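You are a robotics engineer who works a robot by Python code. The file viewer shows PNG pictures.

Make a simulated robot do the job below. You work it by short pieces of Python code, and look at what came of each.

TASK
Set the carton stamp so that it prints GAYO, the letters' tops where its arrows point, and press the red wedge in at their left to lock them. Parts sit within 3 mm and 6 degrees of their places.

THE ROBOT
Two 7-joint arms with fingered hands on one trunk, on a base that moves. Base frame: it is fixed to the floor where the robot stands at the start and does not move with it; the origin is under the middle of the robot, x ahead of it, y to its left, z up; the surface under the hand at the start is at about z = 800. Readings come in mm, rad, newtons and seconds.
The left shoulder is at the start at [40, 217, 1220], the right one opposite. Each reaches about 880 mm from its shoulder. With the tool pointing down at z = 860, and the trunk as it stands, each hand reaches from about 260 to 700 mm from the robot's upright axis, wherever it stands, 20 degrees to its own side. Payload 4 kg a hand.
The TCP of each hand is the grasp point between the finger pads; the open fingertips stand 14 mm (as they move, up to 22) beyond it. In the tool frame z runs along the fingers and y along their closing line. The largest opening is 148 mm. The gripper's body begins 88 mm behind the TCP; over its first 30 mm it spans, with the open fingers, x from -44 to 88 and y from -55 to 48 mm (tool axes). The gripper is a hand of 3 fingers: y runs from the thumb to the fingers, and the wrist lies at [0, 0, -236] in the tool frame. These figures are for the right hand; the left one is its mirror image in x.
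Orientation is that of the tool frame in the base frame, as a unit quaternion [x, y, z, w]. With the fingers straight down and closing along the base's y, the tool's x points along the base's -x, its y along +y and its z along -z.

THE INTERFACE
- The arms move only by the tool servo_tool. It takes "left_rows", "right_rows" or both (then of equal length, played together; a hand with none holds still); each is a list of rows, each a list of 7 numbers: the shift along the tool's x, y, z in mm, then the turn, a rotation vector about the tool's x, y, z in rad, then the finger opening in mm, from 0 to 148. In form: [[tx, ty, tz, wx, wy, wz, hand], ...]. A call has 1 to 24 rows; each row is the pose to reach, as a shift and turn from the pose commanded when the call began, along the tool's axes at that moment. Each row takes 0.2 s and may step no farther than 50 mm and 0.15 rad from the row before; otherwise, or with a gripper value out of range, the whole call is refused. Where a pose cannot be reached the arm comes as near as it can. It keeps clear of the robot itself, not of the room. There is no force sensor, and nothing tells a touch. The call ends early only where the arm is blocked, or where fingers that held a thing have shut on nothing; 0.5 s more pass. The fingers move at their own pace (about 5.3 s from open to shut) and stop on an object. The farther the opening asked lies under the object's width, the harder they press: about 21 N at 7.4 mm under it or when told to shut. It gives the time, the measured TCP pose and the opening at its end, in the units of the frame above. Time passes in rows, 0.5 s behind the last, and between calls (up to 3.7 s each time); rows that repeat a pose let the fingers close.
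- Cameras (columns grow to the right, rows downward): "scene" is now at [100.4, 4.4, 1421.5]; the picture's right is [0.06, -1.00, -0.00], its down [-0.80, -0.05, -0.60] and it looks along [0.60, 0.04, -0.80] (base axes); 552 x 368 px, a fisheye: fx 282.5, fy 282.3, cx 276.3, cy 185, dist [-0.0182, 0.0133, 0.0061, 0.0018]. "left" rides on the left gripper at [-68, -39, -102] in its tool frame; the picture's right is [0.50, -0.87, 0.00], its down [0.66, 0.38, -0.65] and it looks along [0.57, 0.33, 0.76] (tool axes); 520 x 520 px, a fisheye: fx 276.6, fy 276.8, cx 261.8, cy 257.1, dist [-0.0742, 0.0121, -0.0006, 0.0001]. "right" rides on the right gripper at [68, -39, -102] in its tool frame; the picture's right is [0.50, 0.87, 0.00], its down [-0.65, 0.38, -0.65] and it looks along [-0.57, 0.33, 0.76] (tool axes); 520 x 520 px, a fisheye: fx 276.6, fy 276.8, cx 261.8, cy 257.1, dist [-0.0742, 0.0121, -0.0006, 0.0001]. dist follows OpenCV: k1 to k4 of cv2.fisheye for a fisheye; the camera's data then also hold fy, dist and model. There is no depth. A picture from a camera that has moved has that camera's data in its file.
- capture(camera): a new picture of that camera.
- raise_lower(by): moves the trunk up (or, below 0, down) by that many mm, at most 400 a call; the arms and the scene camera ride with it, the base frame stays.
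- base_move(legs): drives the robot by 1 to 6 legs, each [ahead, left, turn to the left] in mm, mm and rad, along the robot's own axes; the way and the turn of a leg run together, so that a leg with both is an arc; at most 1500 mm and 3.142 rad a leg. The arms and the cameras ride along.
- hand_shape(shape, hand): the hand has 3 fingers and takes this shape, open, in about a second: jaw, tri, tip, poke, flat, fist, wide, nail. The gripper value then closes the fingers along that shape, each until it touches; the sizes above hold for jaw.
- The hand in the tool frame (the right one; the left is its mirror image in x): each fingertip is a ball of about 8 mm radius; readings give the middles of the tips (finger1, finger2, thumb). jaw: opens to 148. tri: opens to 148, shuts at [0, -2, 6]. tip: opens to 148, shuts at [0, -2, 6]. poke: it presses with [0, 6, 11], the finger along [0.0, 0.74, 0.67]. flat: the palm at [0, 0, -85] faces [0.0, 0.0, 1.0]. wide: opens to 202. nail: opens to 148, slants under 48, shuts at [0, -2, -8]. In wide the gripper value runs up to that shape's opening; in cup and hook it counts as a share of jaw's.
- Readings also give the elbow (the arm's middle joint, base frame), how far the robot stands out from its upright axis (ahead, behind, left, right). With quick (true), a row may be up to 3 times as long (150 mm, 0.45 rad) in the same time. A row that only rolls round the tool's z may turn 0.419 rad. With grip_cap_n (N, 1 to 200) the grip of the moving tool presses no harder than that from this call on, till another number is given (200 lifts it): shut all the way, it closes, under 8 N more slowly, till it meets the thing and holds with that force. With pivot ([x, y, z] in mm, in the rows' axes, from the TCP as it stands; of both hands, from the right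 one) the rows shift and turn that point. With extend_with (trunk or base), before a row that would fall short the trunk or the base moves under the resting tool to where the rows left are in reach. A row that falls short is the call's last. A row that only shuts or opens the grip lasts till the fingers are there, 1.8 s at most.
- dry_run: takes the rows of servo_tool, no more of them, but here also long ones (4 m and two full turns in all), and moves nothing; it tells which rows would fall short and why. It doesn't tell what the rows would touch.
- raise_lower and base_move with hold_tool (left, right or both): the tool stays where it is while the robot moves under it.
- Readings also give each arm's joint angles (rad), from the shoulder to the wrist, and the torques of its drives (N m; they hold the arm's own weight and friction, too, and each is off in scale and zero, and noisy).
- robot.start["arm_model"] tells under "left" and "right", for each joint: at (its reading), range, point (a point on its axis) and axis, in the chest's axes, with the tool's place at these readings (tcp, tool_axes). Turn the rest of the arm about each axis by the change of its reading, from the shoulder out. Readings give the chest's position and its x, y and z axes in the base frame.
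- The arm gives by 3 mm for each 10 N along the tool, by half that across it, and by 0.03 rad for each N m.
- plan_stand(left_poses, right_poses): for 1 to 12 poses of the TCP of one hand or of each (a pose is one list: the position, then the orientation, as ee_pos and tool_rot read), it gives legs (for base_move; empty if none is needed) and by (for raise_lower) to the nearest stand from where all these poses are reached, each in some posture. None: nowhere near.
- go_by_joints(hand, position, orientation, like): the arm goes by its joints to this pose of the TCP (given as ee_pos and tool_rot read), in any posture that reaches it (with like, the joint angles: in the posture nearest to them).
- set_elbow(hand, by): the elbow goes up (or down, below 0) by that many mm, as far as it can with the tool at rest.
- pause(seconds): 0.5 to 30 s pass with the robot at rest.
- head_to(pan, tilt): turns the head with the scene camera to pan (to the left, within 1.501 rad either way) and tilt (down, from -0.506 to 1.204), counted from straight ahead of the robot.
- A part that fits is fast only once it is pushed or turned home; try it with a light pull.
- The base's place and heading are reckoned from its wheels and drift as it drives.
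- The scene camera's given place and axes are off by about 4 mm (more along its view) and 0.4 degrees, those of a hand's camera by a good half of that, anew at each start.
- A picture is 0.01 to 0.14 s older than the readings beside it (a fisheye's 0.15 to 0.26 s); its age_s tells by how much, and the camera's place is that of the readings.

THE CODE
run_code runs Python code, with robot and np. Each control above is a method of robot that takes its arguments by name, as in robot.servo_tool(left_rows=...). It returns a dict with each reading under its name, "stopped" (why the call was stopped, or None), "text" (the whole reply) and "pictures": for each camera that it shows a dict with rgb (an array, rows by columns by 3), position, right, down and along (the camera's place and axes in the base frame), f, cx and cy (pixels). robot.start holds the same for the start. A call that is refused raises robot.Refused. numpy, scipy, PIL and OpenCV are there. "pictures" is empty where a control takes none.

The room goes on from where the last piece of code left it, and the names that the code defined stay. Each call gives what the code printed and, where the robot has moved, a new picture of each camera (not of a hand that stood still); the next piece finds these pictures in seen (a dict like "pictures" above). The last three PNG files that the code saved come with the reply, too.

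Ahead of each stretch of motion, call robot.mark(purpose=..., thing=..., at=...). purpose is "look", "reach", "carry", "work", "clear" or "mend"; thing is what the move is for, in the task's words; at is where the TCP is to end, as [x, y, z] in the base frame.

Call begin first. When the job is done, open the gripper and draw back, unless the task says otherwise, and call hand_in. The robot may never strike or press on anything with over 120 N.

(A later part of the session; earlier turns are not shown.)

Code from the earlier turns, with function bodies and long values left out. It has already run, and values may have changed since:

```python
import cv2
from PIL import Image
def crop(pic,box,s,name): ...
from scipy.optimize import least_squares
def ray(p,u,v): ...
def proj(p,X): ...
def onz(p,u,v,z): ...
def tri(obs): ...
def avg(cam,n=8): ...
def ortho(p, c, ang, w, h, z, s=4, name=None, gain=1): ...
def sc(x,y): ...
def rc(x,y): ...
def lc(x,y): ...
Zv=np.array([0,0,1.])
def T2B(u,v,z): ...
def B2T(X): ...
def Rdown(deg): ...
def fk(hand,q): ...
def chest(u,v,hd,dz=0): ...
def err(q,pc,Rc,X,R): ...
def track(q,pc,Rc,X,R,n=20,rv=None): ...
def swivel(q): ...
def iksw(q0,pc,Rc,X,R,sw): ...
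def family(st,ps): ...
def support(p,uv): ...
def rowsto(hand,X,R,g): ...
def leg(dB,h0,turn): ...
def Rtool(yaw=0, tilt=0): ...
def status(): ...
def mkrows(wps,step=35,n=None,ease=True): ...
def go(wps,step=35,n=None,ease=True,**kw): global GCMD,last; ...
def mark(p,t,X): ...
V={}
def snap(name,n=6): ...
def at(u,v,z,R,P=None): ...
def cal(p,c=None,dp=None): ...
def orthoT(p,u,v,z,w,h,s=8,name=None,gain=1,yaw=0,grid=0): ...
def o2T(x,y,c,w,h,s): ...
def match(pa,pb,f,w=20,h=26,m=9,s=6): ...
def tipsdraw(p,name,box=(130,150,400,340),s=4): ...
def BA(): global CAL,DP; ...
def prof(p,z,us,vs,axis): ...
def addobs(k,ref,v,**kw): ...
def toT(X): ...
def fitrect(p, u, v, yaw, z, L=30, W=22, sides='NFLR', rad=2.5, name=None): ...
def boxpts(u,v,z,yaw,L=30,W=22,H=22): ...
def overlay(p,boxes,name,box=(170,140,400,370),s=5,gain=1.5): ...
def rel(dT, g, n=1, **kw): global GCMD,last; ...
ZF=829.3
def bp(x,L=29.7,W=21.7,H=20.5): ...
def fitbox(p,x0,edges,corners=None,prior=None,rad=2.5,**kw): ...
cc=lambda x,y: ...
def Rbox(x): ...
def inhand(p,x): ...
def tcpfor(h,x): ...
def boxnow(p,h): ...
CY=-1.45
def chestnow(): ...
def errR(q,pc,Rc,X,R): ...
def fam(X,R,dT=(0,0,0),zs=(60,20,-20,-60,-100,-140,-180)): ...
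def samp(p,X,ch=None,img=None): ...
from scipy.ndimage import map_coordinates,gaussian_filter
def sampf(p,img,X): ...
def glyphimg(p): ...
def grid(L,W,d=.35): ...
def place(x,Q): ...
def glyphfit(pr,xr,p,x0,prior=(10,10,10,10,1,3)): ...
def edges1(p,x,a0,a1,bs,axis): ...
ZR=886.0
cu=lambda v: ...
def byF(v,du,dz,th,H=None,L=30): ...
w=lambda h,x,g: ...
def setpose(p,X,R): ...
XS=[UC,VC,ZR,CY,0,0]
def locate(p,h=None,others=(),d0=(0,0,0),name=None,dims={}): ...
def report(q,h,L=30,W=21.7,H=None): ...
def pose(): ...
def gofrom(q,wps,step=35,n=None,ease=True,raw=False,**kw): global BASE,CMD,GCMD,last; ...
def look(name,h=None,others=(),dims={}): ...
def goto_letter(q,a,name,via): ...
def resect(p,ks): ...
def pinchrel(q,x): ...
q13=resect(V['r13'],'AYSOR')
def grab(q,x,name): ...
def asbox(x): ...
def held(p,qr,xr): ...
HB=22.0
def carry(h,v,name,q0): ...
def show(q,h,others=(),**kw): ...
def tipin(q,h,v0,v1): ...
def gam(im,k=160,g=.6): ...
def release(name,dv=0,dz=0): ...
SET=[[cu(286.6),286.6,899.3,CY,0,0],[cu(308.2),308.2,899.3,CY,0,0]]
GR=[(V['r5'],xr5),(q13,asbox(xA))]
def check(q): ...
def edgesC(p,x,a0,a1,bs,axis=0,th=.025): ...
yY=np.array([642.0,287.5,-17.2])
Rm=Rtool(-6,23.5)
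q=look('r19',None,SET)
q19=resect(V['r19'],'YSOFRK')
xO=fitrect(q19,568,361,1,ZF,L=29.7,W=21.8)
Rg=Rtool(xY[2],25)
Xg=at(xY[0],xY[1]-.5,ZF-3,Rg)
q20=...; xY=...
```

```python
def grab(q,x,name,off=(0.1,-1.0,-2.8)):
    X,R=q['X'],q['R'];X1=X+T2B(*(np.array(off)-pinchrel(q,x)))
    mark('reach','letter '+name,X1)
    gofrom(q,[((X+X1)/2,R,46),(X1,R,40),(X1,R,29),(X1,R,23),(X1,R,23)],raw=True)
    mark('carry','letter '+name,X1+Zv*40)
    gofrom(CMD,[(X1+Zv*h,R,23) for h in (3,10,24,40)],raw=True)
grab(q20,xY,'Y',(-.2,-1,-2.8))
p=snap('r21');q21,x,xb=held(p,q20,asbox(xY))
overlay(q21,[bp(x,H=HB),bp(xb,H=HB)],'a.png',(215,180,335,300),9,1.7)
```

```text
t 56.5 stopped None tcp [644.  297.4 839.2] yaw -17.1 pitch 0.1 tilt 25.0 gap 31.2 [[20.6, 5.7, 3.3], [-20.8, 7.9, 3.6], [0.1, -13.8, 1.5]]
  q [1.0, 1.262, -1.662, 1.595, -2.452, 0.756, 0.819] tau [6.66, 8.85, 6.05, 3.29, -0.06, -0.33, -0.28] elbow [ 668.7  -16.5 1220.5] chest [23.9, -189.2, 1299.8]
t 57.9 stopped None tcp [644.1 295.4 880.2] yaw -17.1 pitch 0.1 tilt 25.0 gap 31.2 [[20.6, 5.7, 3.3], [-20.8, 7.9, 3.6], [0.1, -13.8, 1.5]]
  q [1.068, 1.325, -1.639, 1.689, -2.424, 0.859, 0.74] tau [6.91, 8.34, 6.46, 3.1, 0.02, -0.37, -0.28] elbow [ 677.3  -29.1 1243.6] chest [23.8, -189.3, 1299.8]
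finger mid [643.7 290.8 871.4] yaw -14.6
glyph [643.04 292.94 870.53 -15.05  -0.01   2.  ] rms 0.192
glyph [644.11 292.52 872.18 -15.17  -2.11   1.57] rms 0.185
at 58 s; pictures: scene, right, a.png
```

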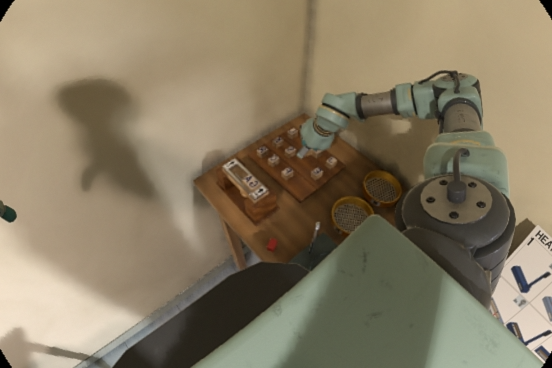

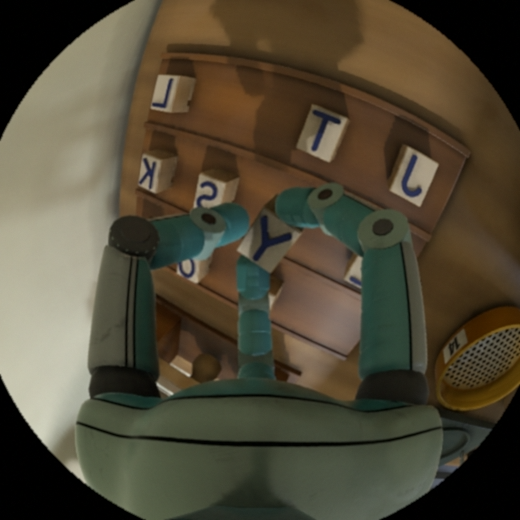

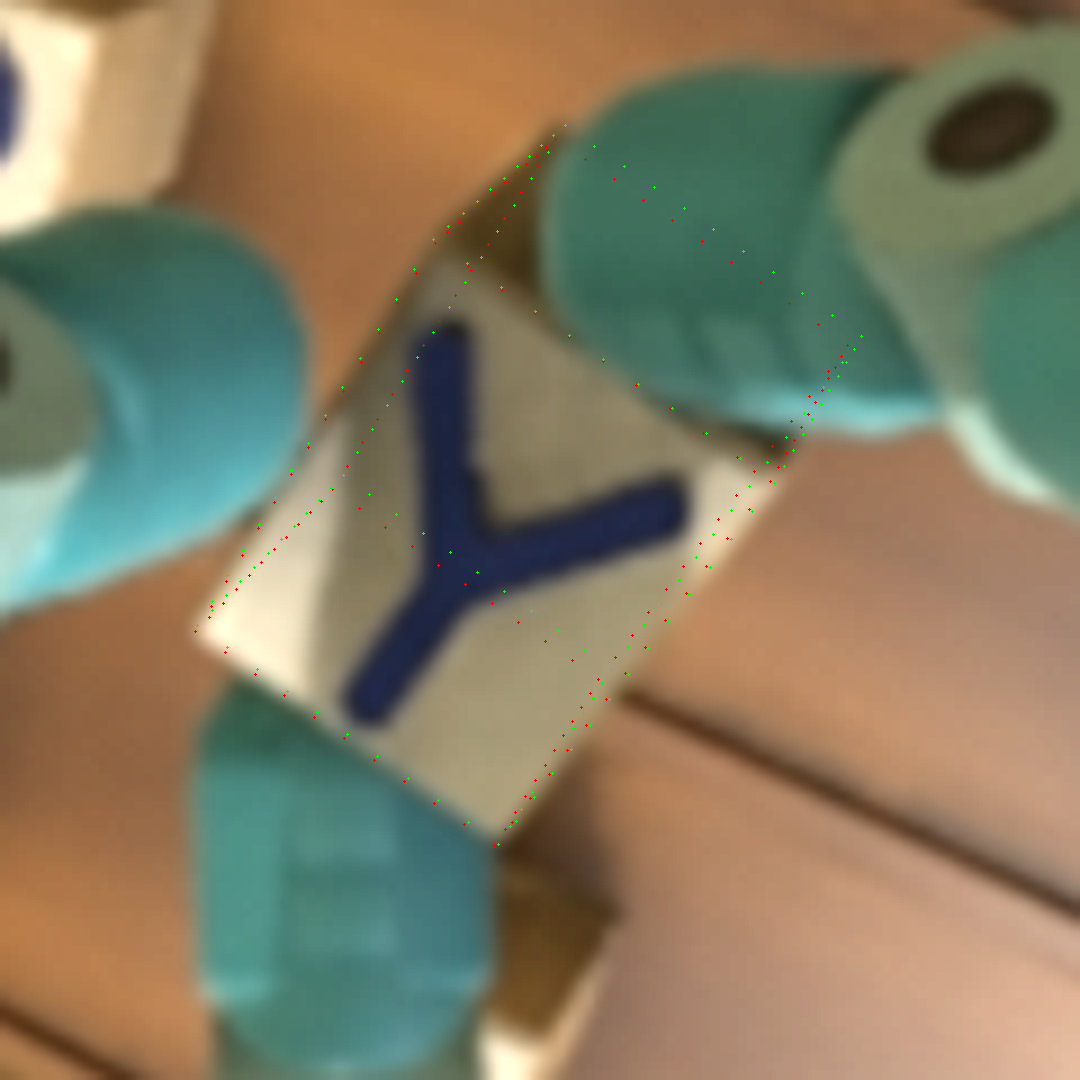

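```python
hY=inhand(q21,[644.0,292.6,872.0,-15.1,-.8,3.0])
SET=[[cu(286),286,899,CY,0,0],[cu(308),308,899,CY,0,0]]
if carry(hY,334,'Y',q21):
    q=look('r22',hY,SET);report(q,hY);xq=glyphfit(q21,boxnow(q21,hY),q,boxnow(q,hY),(10,10,10,10,.3,.3));show(q,hY)
    print('finger mid',B2T(q['X']+q['R'].apply(q['tips'][:2].mean(0))))
```

```text
t 61.1 stopped None tcp [429.7 338.  922. ] yaw -3.4 pitch -8.0 tilt 21.8 gap 31.2 [[20.6, 5.7, 3.3], [-20.8, 7.9, 3.6], [0.1, -13.8, 1.5]]
  q [1.213, 1.07, -1.632, 1.93, -2.461, 1.131, 0.785] tau [8.45, 3.61, 6.89, 4.46, -0.16, -0.47, -0.23] elbow [ 639.1   54.9 1229.3] chest [22.5, -188.9, 1301.0]
locate shift [ 0.95 -0.59  0.78] [ 0.   -0.   -0.01] n 120 med res 0.1
located - commanded [-0.31 -0.07  3.43] [0.02 0.4  0.08]
box [428.66 333.89 917.61  -1.37   7.4    0.01] bottom corners in stamp axes (FL,FR,NR,NL) [[13.2, 15.4, 7.9], [13.2, -6.3, 7.9], [-16.5, -6.4, 11.7], [-16.6, 15.3, 11.7]]
glyph [428.68 333.85 917.54  -1.38   7.41   0.01] rms 0.134
finger mid [428.7 332.  917.1]
at 61 s; pictures: scene, right, a.png, b.png
```

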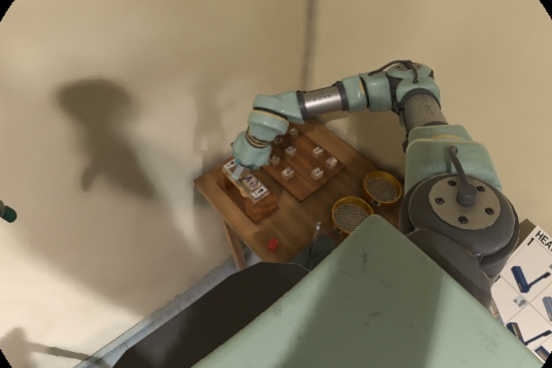

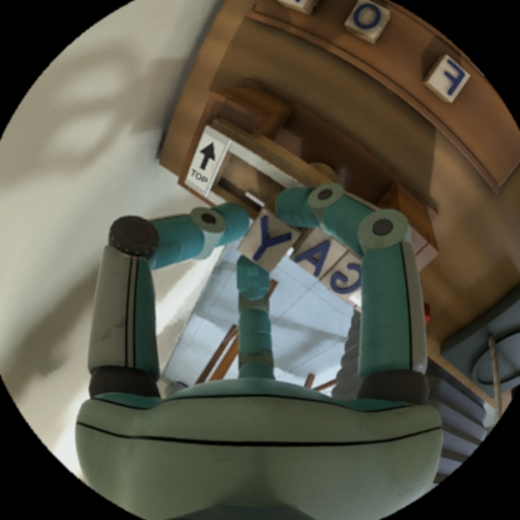

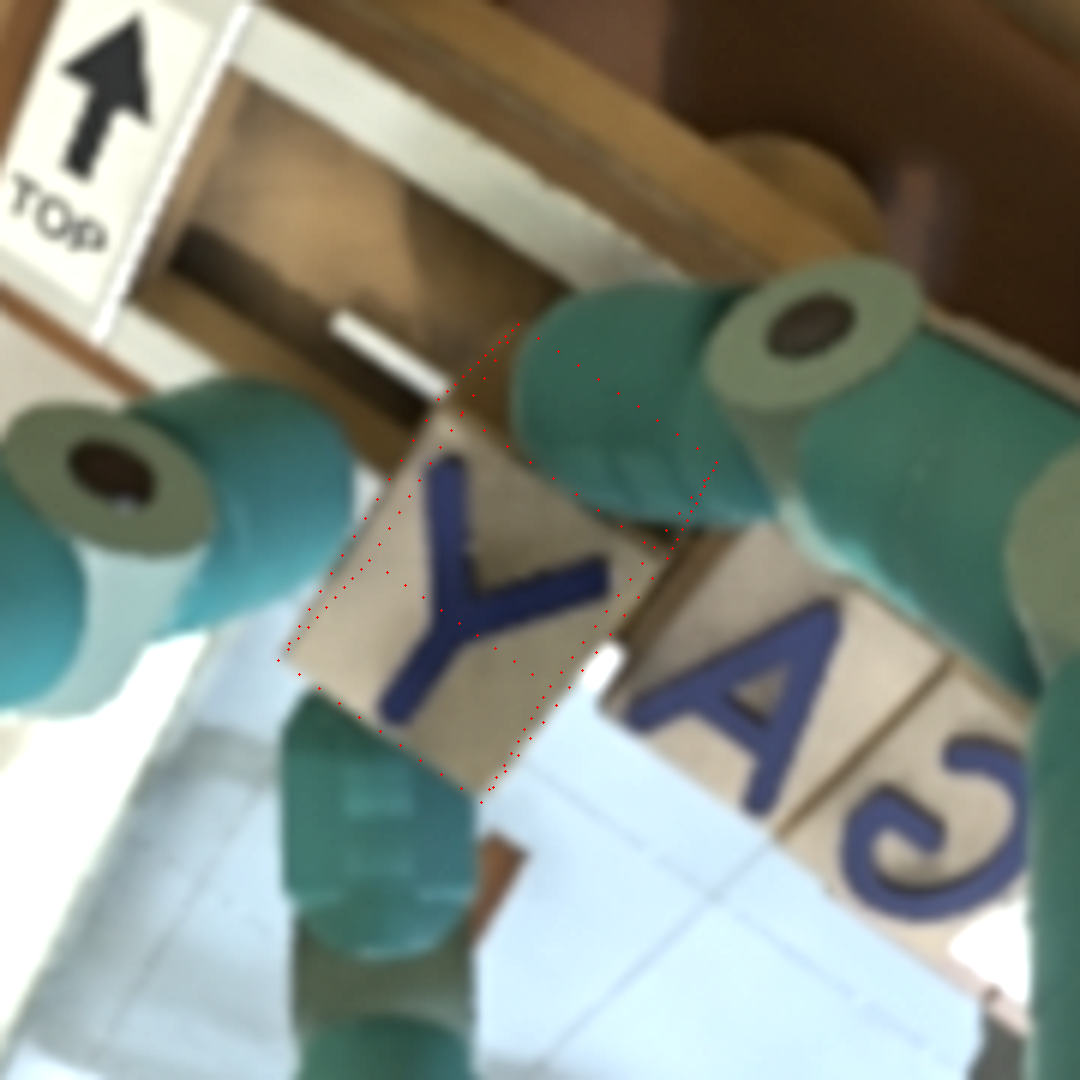

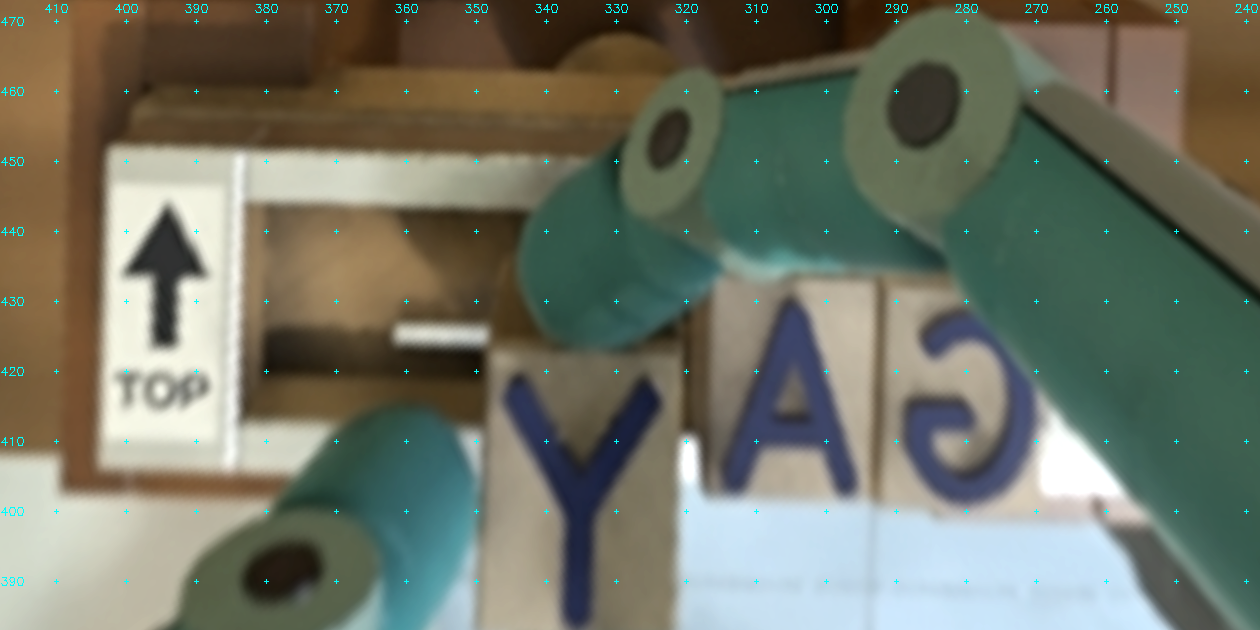

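```python
import inspect
def refine(q,ref,pts):
    # translation-only fit to patches of a well-located view
    ob=[]
    for f,w_,h_ in pts:
        uv,mx,d=match(ref,q,np.array(f,float),w=w_,h=h_,m=3,s=10)
        if mx>.8: ob.append((T2B(*f),uv))
    mk=lambda d:setpose(q,q['X']+d,q['R'])
    s=least_squares(lambda d:np.r_[np.concatenate([(proj(cal(mk(d)),X)-uv)/.4 for X,uv in ob]),d/2],np.zeros(3))
    print('refine',len(ob),toT(s.x).round(2),(s.fun[:-3]*.4).round(1));return mk(s.x)
PTS=[([432,394.4,ZR+.2],14,24),([425.5,308,900.5],18,25),([421,288,900.5],13,16)]
q=refine(q,V['r18q'],PTS);report(q,hY);qp=q
def tipin(q,h,v0,v1,dz):
    return gofrom(q,[w(h,byF(v0+.5,-2.0,3,7),23),w(h,byF(v0,-2.0,0,7),23),w(h,byF(v0,-1.4,-1.9,7),23),w(h,byF(v0,.1,-2.2,6),23),w(h,byF(v0,.3,-2.7,3),23),w(h,byF(v0,.4,-3.3,0),23),w(h,byF(v0-1,0,-5,0),23),w(h,byF((v0+v1)/2-.5,0,(dz-5)/2,0),23),w(h,byF(v1,0,dz,0),23)],raw=True)
if tipin(q,hY,332.3,328.6,-7):
    q=look('r23',hY,SET);q=refine(q,V['r18q'],PTS);report(q,hY);glyphfit(qp,boxnow(qp,hY),q,boxnow(q,hY),(10,10,10,10,2,2));show(q,hY)
```

```text
refine 3 [-0.27  0.34 -0.62] [-0.  -0.2  0.5  0.3 -0.6 -0.2]
box [428.39 334.23 916.99  -1.37   7.4    0.01] bottom corners in stamp axes (FL,FR,NR,NL) [[12.9, 15.7, 7.2], [12.9, -6.0, 7.2], [-16.8, -6.0, 11.1], [-16.9, 15.7, 11.1]]
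t 65.9 stopped None tcp [427.5 331.3 907. ] yaw -3.7 pitch -0.5 tilt 22.1 gap 31.2 [[19.1, 6.1, 4.1], [-22.8, 6.8, 4.2], [0.1, -13.8, 1.5]]
  q [1.216, 1.009, -1.688, 1.957, -2.648, 1.281, 0.843] tau [8.14, 5.45, 5.93, 4.42, 0.0, 0.1, -0.27] elbow [ 625.1   70.5 1221.8] chest [22.1, -188.6, 1301.0]
locate shift [ 0.18  0.65 -0.38] [ 0. -0. -0.] n 118 med res 0.1
located - commanded [-0.38  0.07  0.69] [ 0.01 -0.07 -0.14]
refine 2 [-0.41  0.79 -1.19] [ 0.1 -0.1 -0.1  0.1]
box [427.29 329.45 900.5   -1.59  -0.07   0.02] bottom corners in stamp axes (FL,FR,NR,NL) [[14.9, 10.9, -7.5], [14.9, -10.8, -7.5], [-15.1, -10.8, -7.5], [-15.1, 10.9, -7.5]]
glyph [427.36 329.91 902.06  -1.39  -1.03   2.04] rms 0.097
at 66 s; pictures: scene, right, a.png, b.png
```

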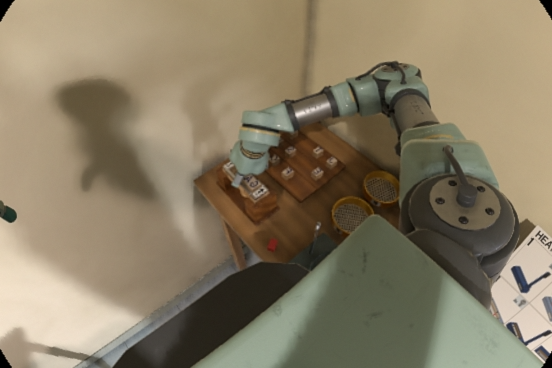

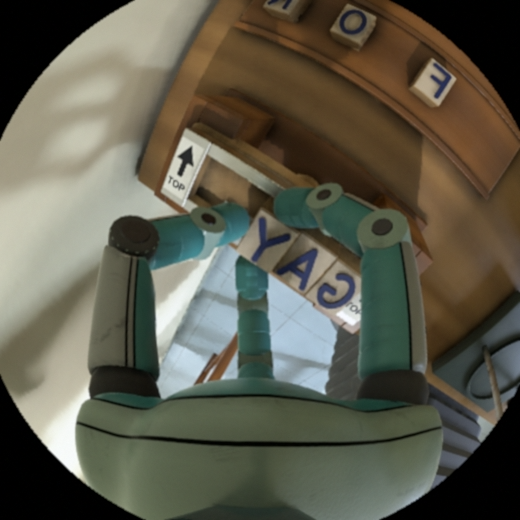

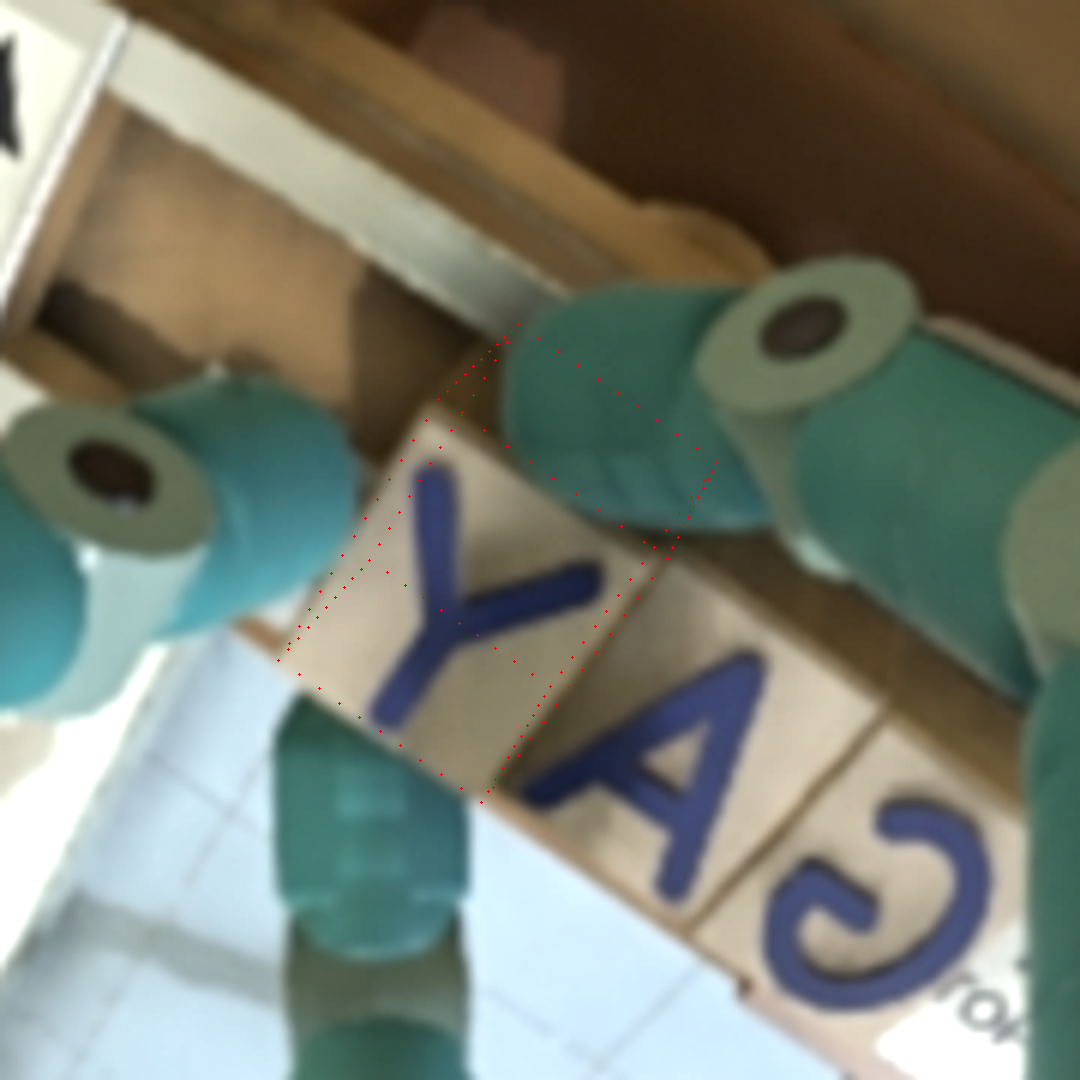

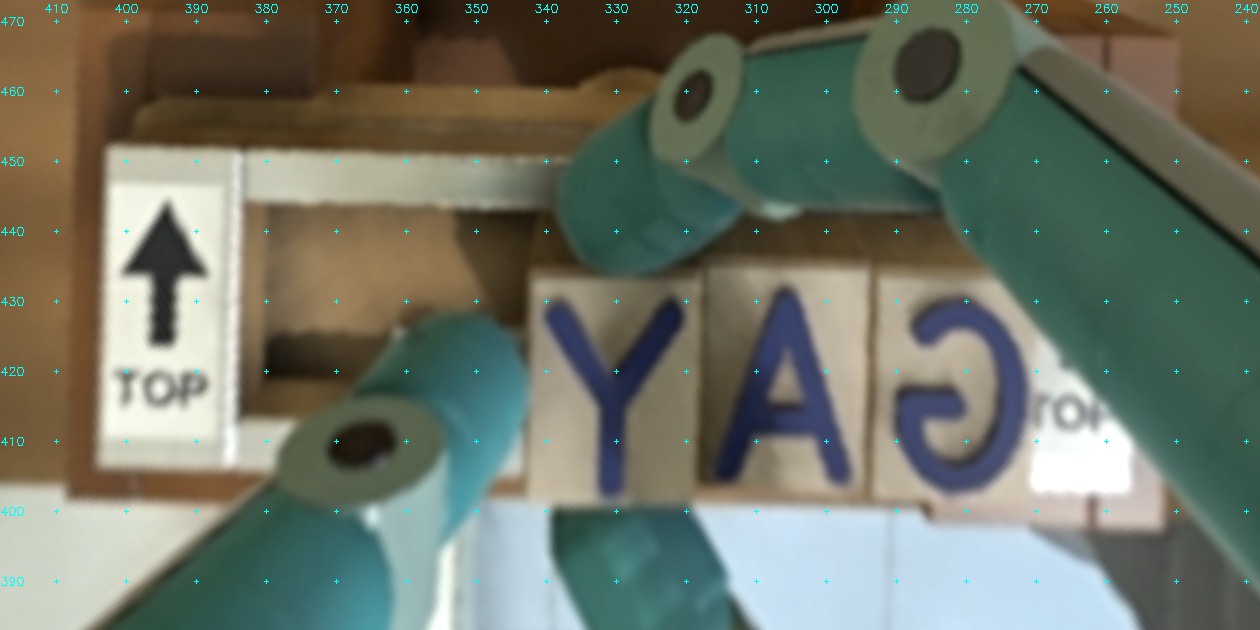

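```python
release('letter Y',0.3,-0.5)
SET.append([cu(330),330,899,CY,0,0]);GR.append((q20,asbox(xY)))
q=look('r24',None,SET);q=refine(q,V['r18q'],PTS);xs=check(q);show(q,None)
Image.fromarray(gam(orthoT(cal(q),427,315,899,100,54,13,None,1,grid=5),220,.8)).save('c.png')
q24=resect(V['r24'],'OFR');xO=fitrect(q24,*xO,ZF,L=29.7,W=21.8)
```

```text
t 67.7 stopped None tcp [429.2 332.  932.6] yaw -3.7 pitch -0.3 tilt 22.0 gap 50.5 [[29.5, 17.3, 5.7], [-28.9, 17.2, 5.9], [0.3, -32.4, 5.9]]
  q [1.299, 1.03, -1.716, 2.002, -2.608, 1.318, 0.829] tau [9.32, 2.56, 6.24, 4.64, -0.06, -0.4, -0.21] elbow [ 631.6   71.1 1239.3] chest [22.3, -188.8, 1300.6]
locate shift [ 0.37 -0.52 -0.49] [ 0.01 -0.   -0.  ] n 181 med res 0.1
located - commanded [ 0.85 -0.72 -1.49] [-0.02 -0.18 -0.2 ]
refine 2 [-0.33  0.29 -0.35] [ 0.1 -0.1 -0.1  0.1]
glyph [425.44 285.91 897.87  -2.27  -0.01  -0.01] rms 0.147
glyph [425.61 307.81 896.71  -1.24   0.    -0.  ] rms 0.226
glyph [426.06 330.29 896.03  -1.66  -0.     0.  ] rms 0.133
resect ['O', 'F'] [ 0.6 -2.   0.3] res [ 0.  -0.1 -0.   0.1]
rect [567.96 361.46   1.79] {'N': 0.09, 'F': 0.01, 'L': -0.04, 'R': -0.1}
at 68 s; pictures: scene, right, a.png, b.png, c.png
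```

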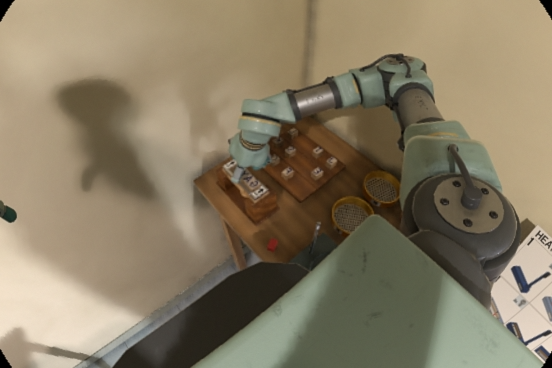

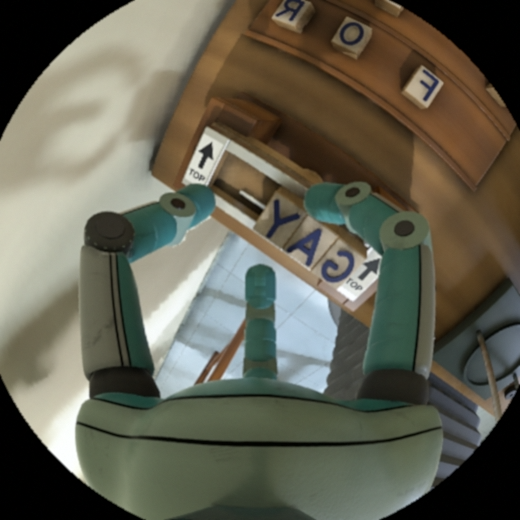

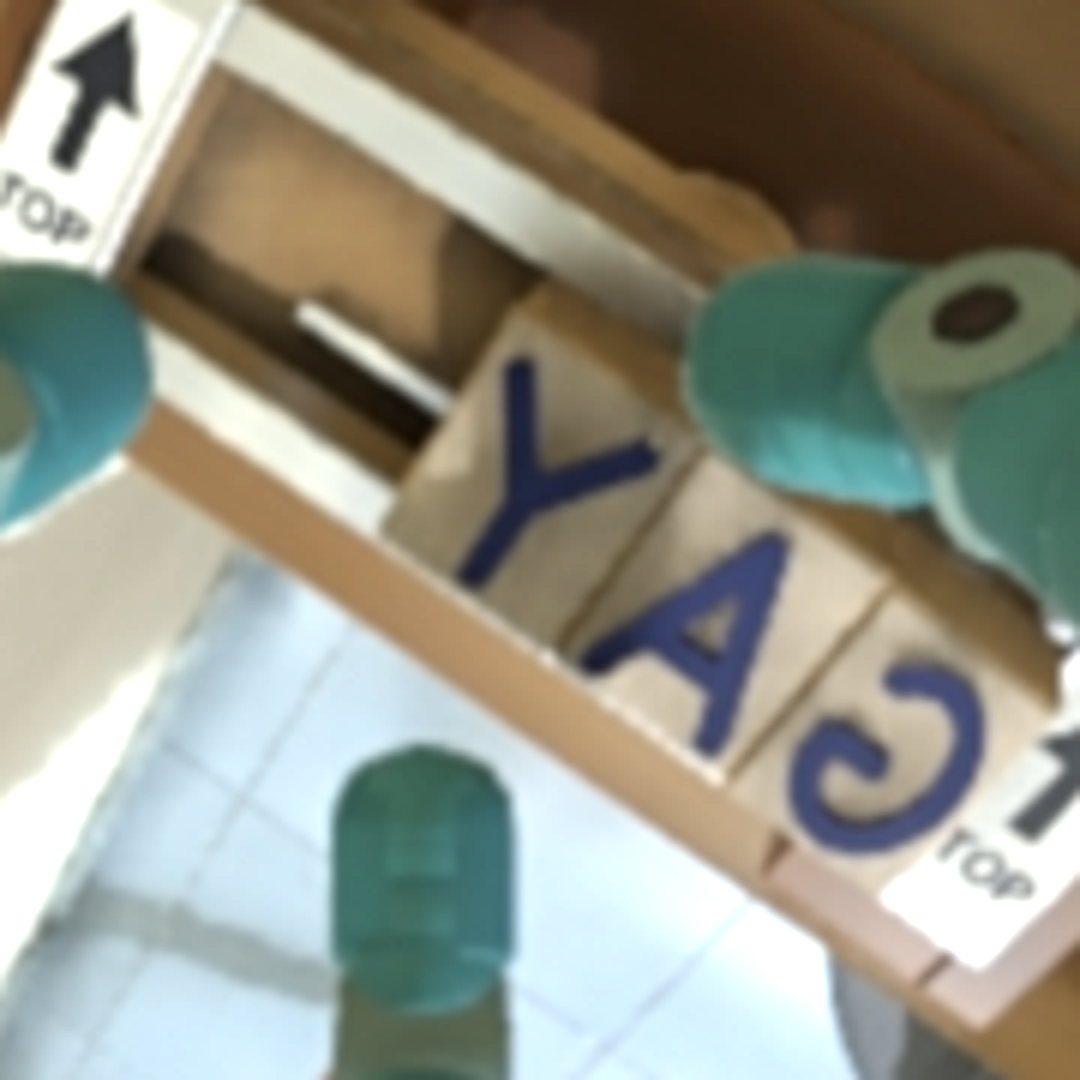

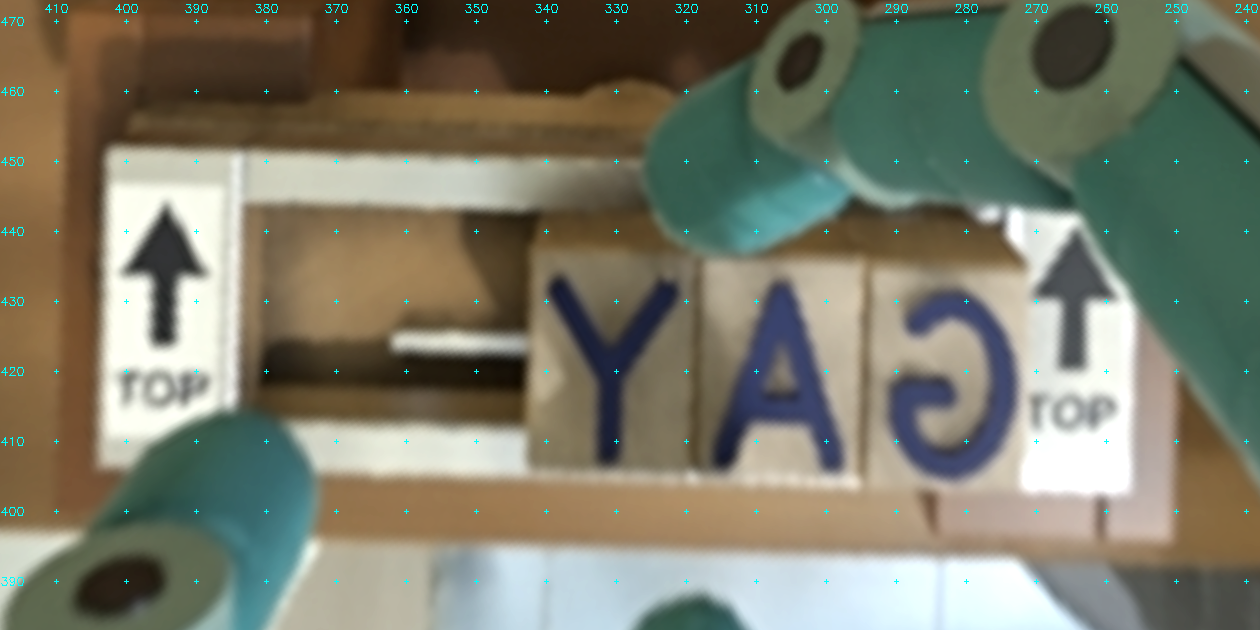

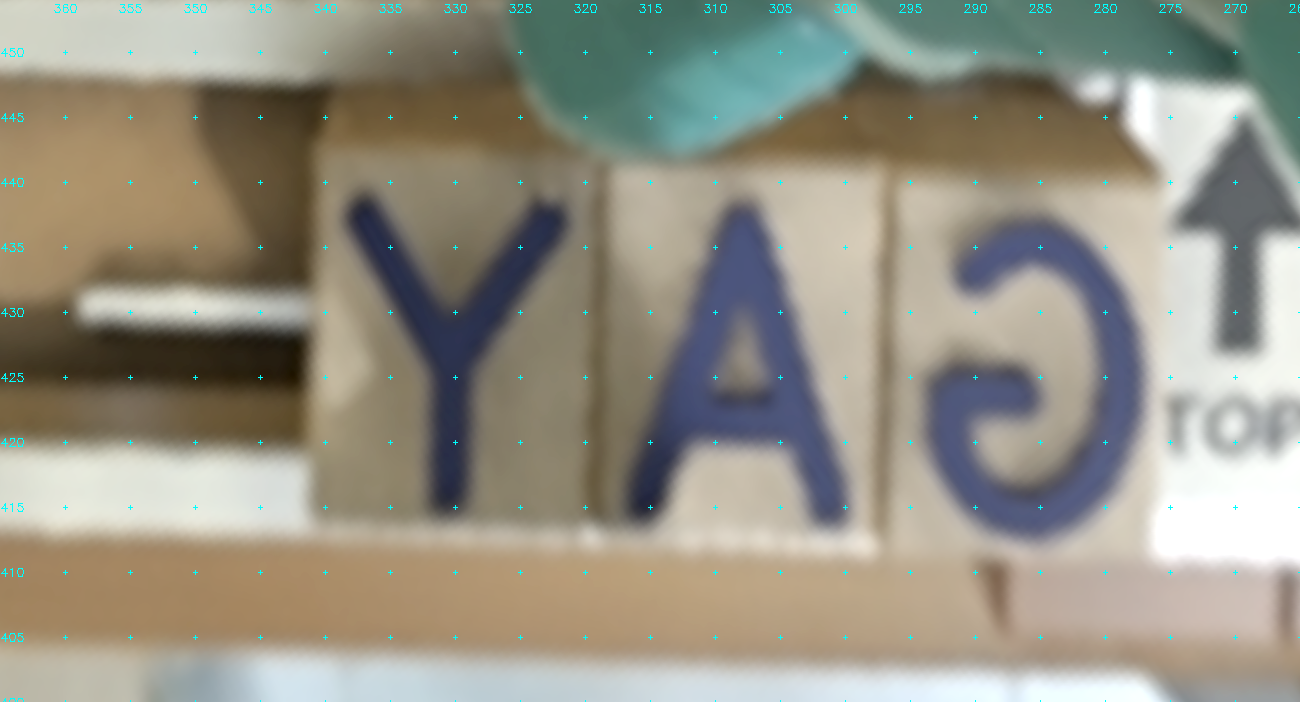

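```python
def sideview(p,x,side=-1):
    a,z=np.meshgrid(np.arange(-20,20,.1),np.arange(4,-28,-.1));Q=np.stack([a,0*a+11*side,z],-1).reshape(-1,3)
    m=proj(cal(p),place(x,Q)).reshape(a.shape+(2,)).astype(np.float32)
    return gam(cv2.remap(p['rgb'],m[...,0],m[...,1],cv2.INTER_CUBIC),150,.9)
q14r=resect(V['r14'],'YSOFR')
Image.fromarray(np.vstack([np.hstack([sideview(p,asbox(xO)) for p in (q13,q14r,q20)]),np.hstack([sideview(q13,asbox([634,352,-1])),sideview(q14r,asbox([565,297,-1])),sideview(q14r,asbox(xY))])])).save('a.png')
```

```text
resect ['Y', 'S', 'O', 'F', 'R'] [ 1.6 -1.1 -1.2] res [ 0.4  0.6  0.1  0.1 -0.2 -0.2 -0.3 -0.3 -0.1 -0.1]
at 68 s; pictures: a.png
```

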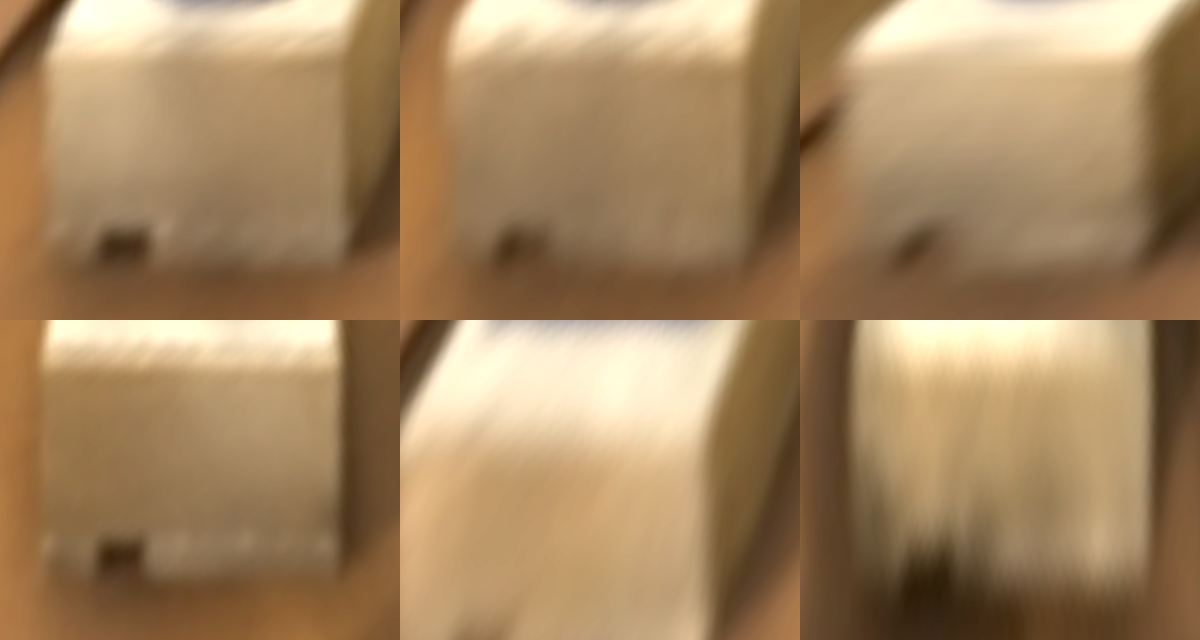

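```python
Rg=Rtool(xO[2],26);Xg=at(xO[0]-1,xO[1]-1,ZF-2.2,Rg)
mark('reach','letter O',Xg)
if gofrom(q24,[(at(520,350,905,Rg),Rtool(0,25),50),(Xg+Zv*30,Rg,50),(Xg,Rg,50)],step=24):
    p=snap('r25');q25=resect(p,'OSKL');xO=fitrect(q25,*xO,ZF,L=29.7,W=21.8);print(pinchrel(q25,xO))
    overlay(q25,[bp(asbox(xO))],'a.png',(190,150,360,320),6,1.5)
```

```text
t 70.9 stopped None tcp [565.9 372.4 839.4] yaw 1.8 pitch -0.1 tilt 25.9 gap 50.5 [[29.5, 17.3, 5.7], [-28.2, 16.6, 5.9], [0.3, -32.4, 5.9]]
  q [1.066, 1.079, -1.653, 1.471, -2.269, 0.728, 0.421] tau [8.83, 6.31, 6.21, 3.94, -0.06, -0.34, -0.23] elbow [ 642.4   38.3 1203.7] chest [22.6, -189.1, 1300.7]
resect ['O', 'S', 'K'] [ 1.4 -1.7  0.1] res [ 0.3  0.1 -0.1 -0.1 -0.1 -0. ]
rect [567.21 361.09   1.82] {'N': -0.2, 'F': -0.25, 'L': -0.01, 'R': 0.0}
[ 0.2  0.5 -1.2]
at 71 s; pictures: scene, right, a.png
```

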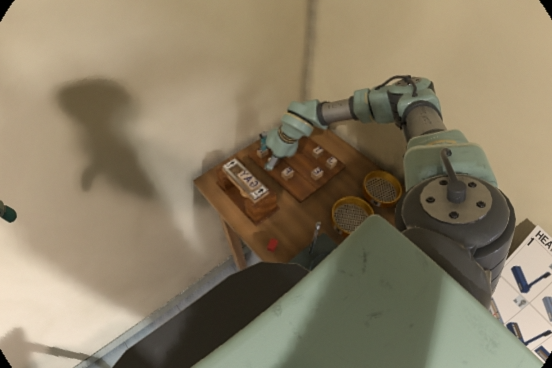

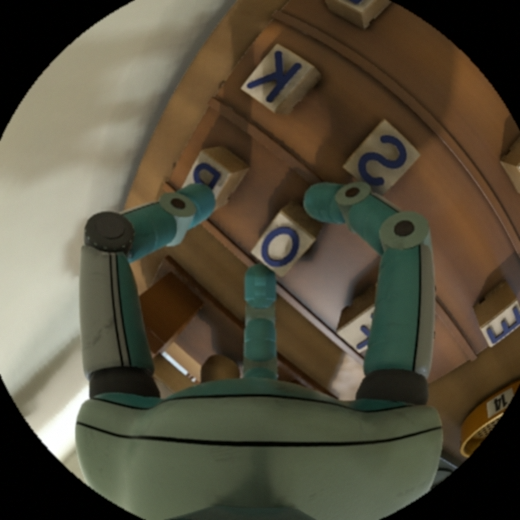

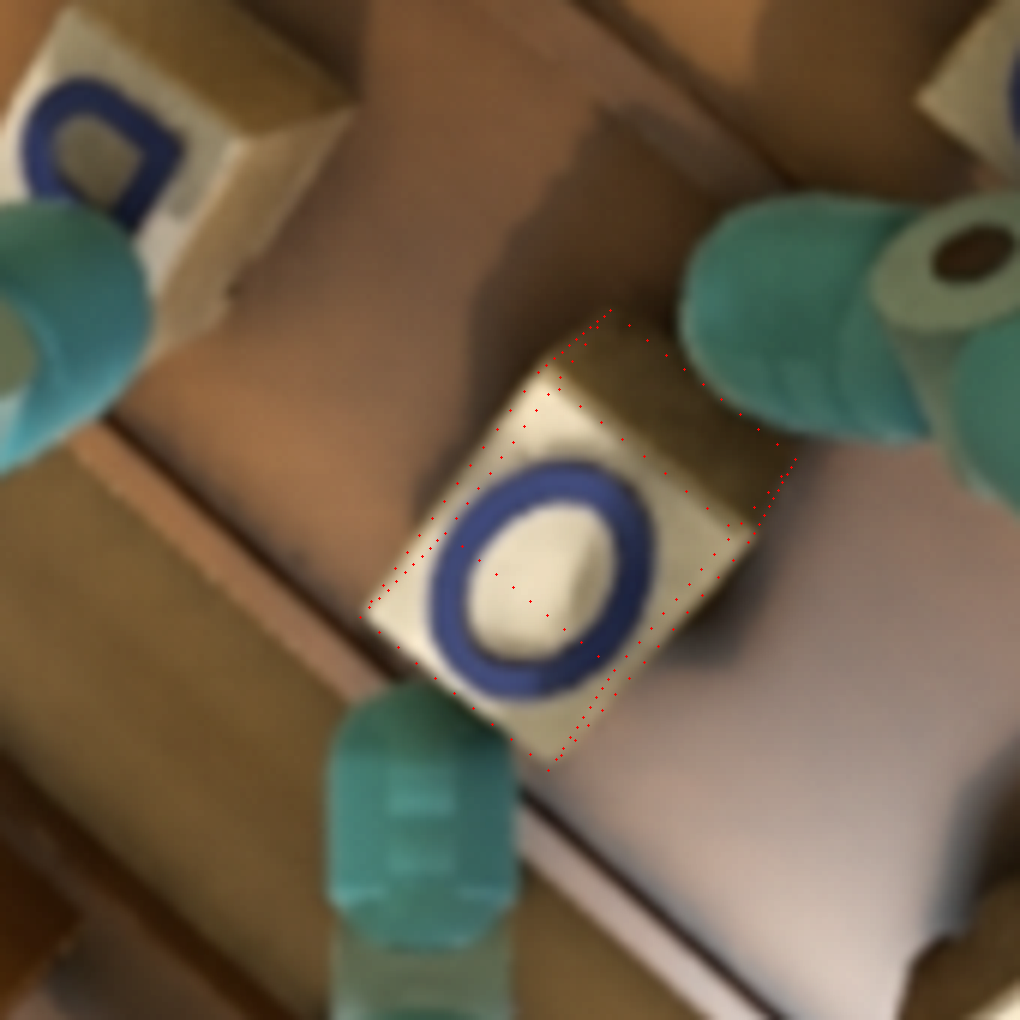

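```python
grab(q25,xO,'O',(0,-1,-3.8))
p=snap('r26');q26,x,xb=held(p,q25,asbox(xO))
overlay(q26,[bp(x,H=HB),bp(xb,H=HB)],'a.png',(215,180,335,300),9,1.7)
```

```text
t 73.1 stopped None tcp [564.5 371.7 836.8] yaw 1.8 pitch -0.1 tilt 25.9 gap 32.1 [[20.9, 7.3, 4.4], [-21.0, 5.6, 4.2], [-0.3, -15.0, 2.3]]
  q [1.087, 1.077, -1.691, 1.473, -2.265, 0.707, 0.445] tau [8.88, 6.63, 6.16, 3.32, 0.0, -0.44, -0.27] elbow [ 636.8   43.2 1203.2] chest [23.0, -189.3, 1299.3]
t 74.4 stopped None tcp [566.  371.4 876. ] yaw 2.0 pitch -0.0 tilt 25.9 gap 30.7 [[20.9, 7.3, 4.4], [-21.0, 5.6, 4.2], [-0.3, -15.0, 2.3]]
  q [1.159, 1.131, -1.681, 1.559, -2.257, 0.801, 0.401] tau [9.29, 6.4, 6.67, 3.5, 0.05, -0.34, -0.3] elbow [ 649.7   31.3 1224. ] chest [22.8, -189.5, 1299.3]
finger mid [567.  365.3 870. ] yaw -0.1
glyph [568.68 366.71 874.92   0.9   -0.     2.01] rms 0.171
glyph [568.9  366.77 875.29   2.08  -0.44   5.86] rms 0.155
at 74 s; pictures: scene, right, a.png
```

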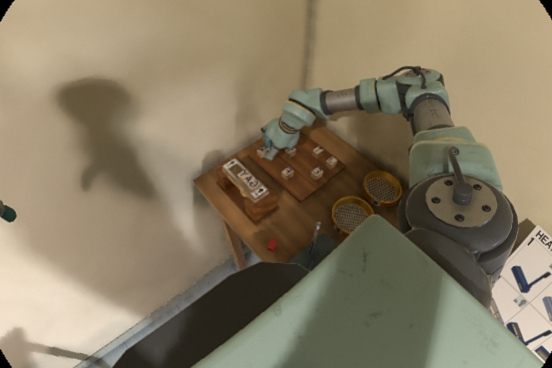

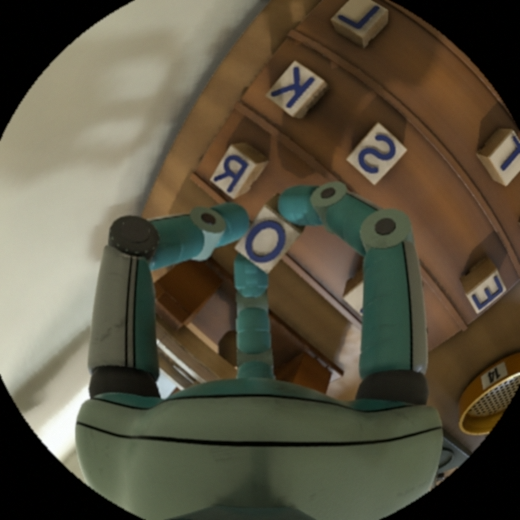

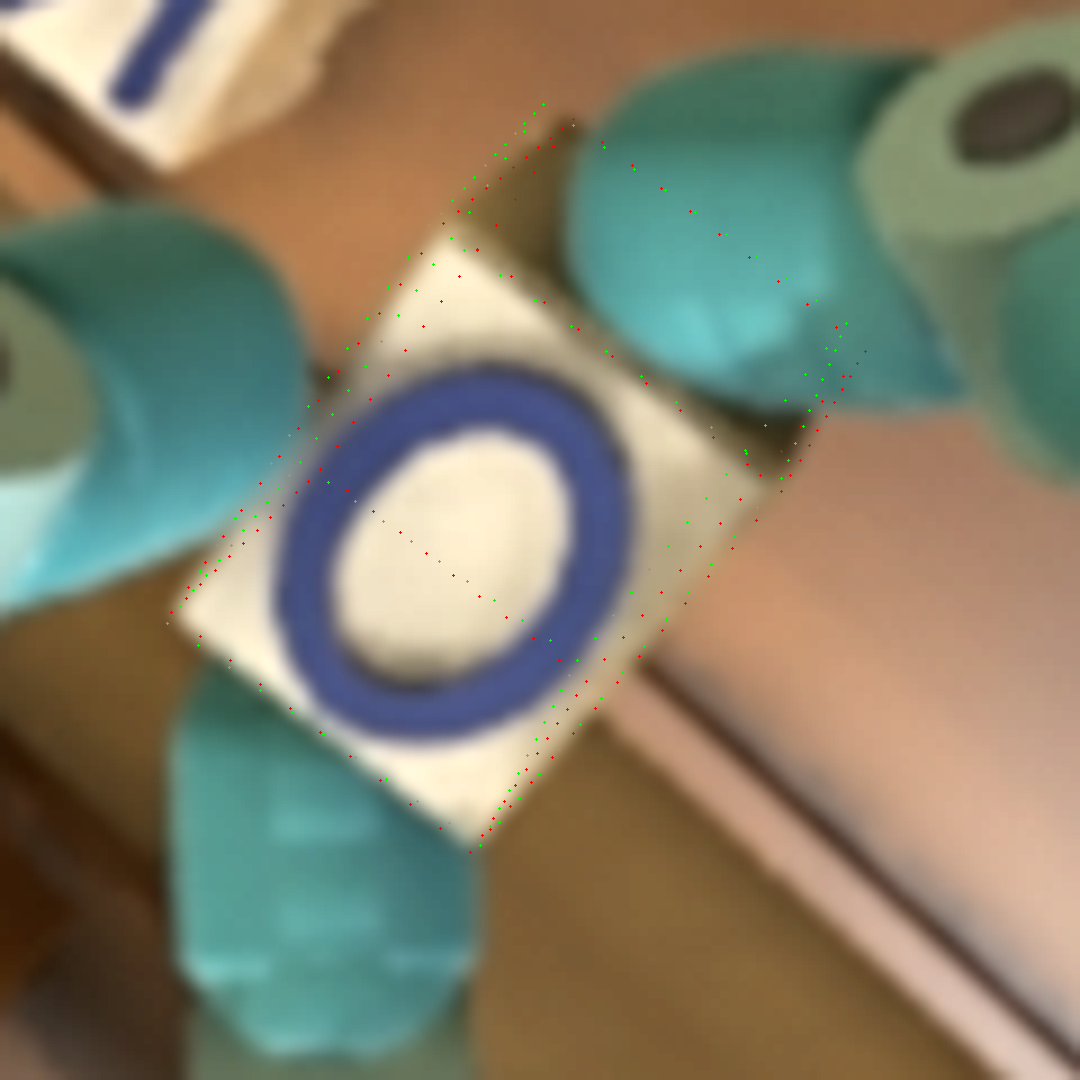

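```python
hO=inhand(q26,[568.1,366.8,874.0,1.1,0,2.8])
PTS=[([432,394.4,ZR+.2],14,24),([425.5,308,900.5],18,25),([425,330.2,900.5],18,25),([416.5,394.8,ZR+.2],15,8)]
if carry(hO,356,'O',q26):
    q=look('r27',hO,SET);q=refine(q,V['r24q'],PTS);report(q,hO);xq=glyphfit(q26,boxnow(q26,hO),q,boxnow(q,hO),(10,10,10,10,.3,.3));show(q,hO)
```

```text
t 76.8 stopped None tcp [426.7 360.3 916. ] yaw -0.9 pitch -7.1 tilt 23.0 gap 30.7 [[20.9, 7.3, 4.4], [-21.0, 5.6, 4.2], [-0.3, -15.0, 2.3]]
  q [1.229, 1.025, -1.656, 1.848, -2.435, 1.082, 0.733] tau [9.25, 3.63, 6.81, 4.75, -0.14, -0.48, -0.2] elbow [ 628.3   68.7 1226.2] chest [21.2, -188.7, 1300.6]
locate shift [ 1.12 -0.46  1.41] [-0. -0. -0.] n 91 med res 0.1
located - commanded [-0.65  1.42  0.92] [-0.22  0.04 -0.16]
refine 4 [-0.51  0.56 -1.82] [-0.1 -0.1  0.2 -0.4  0.   0.1 -0.1  0.5]
box [428.4  357.93 913.28  -1.64   7.04  -0.23] bottom corners in stamp axes (FL,FR,NR,NL) [[12.5, 39.3, 3.6], [12.4, 17.6, 3.6], [-17.3, 17.7, 7.3], [-17.3, 39.4, 7.2]]
glyph [428.09 357.93 912.96  -1.61   6.88  -0.2 ] rms 0.157
at 77 s; pictures: scene, right, a.png, b.png
```

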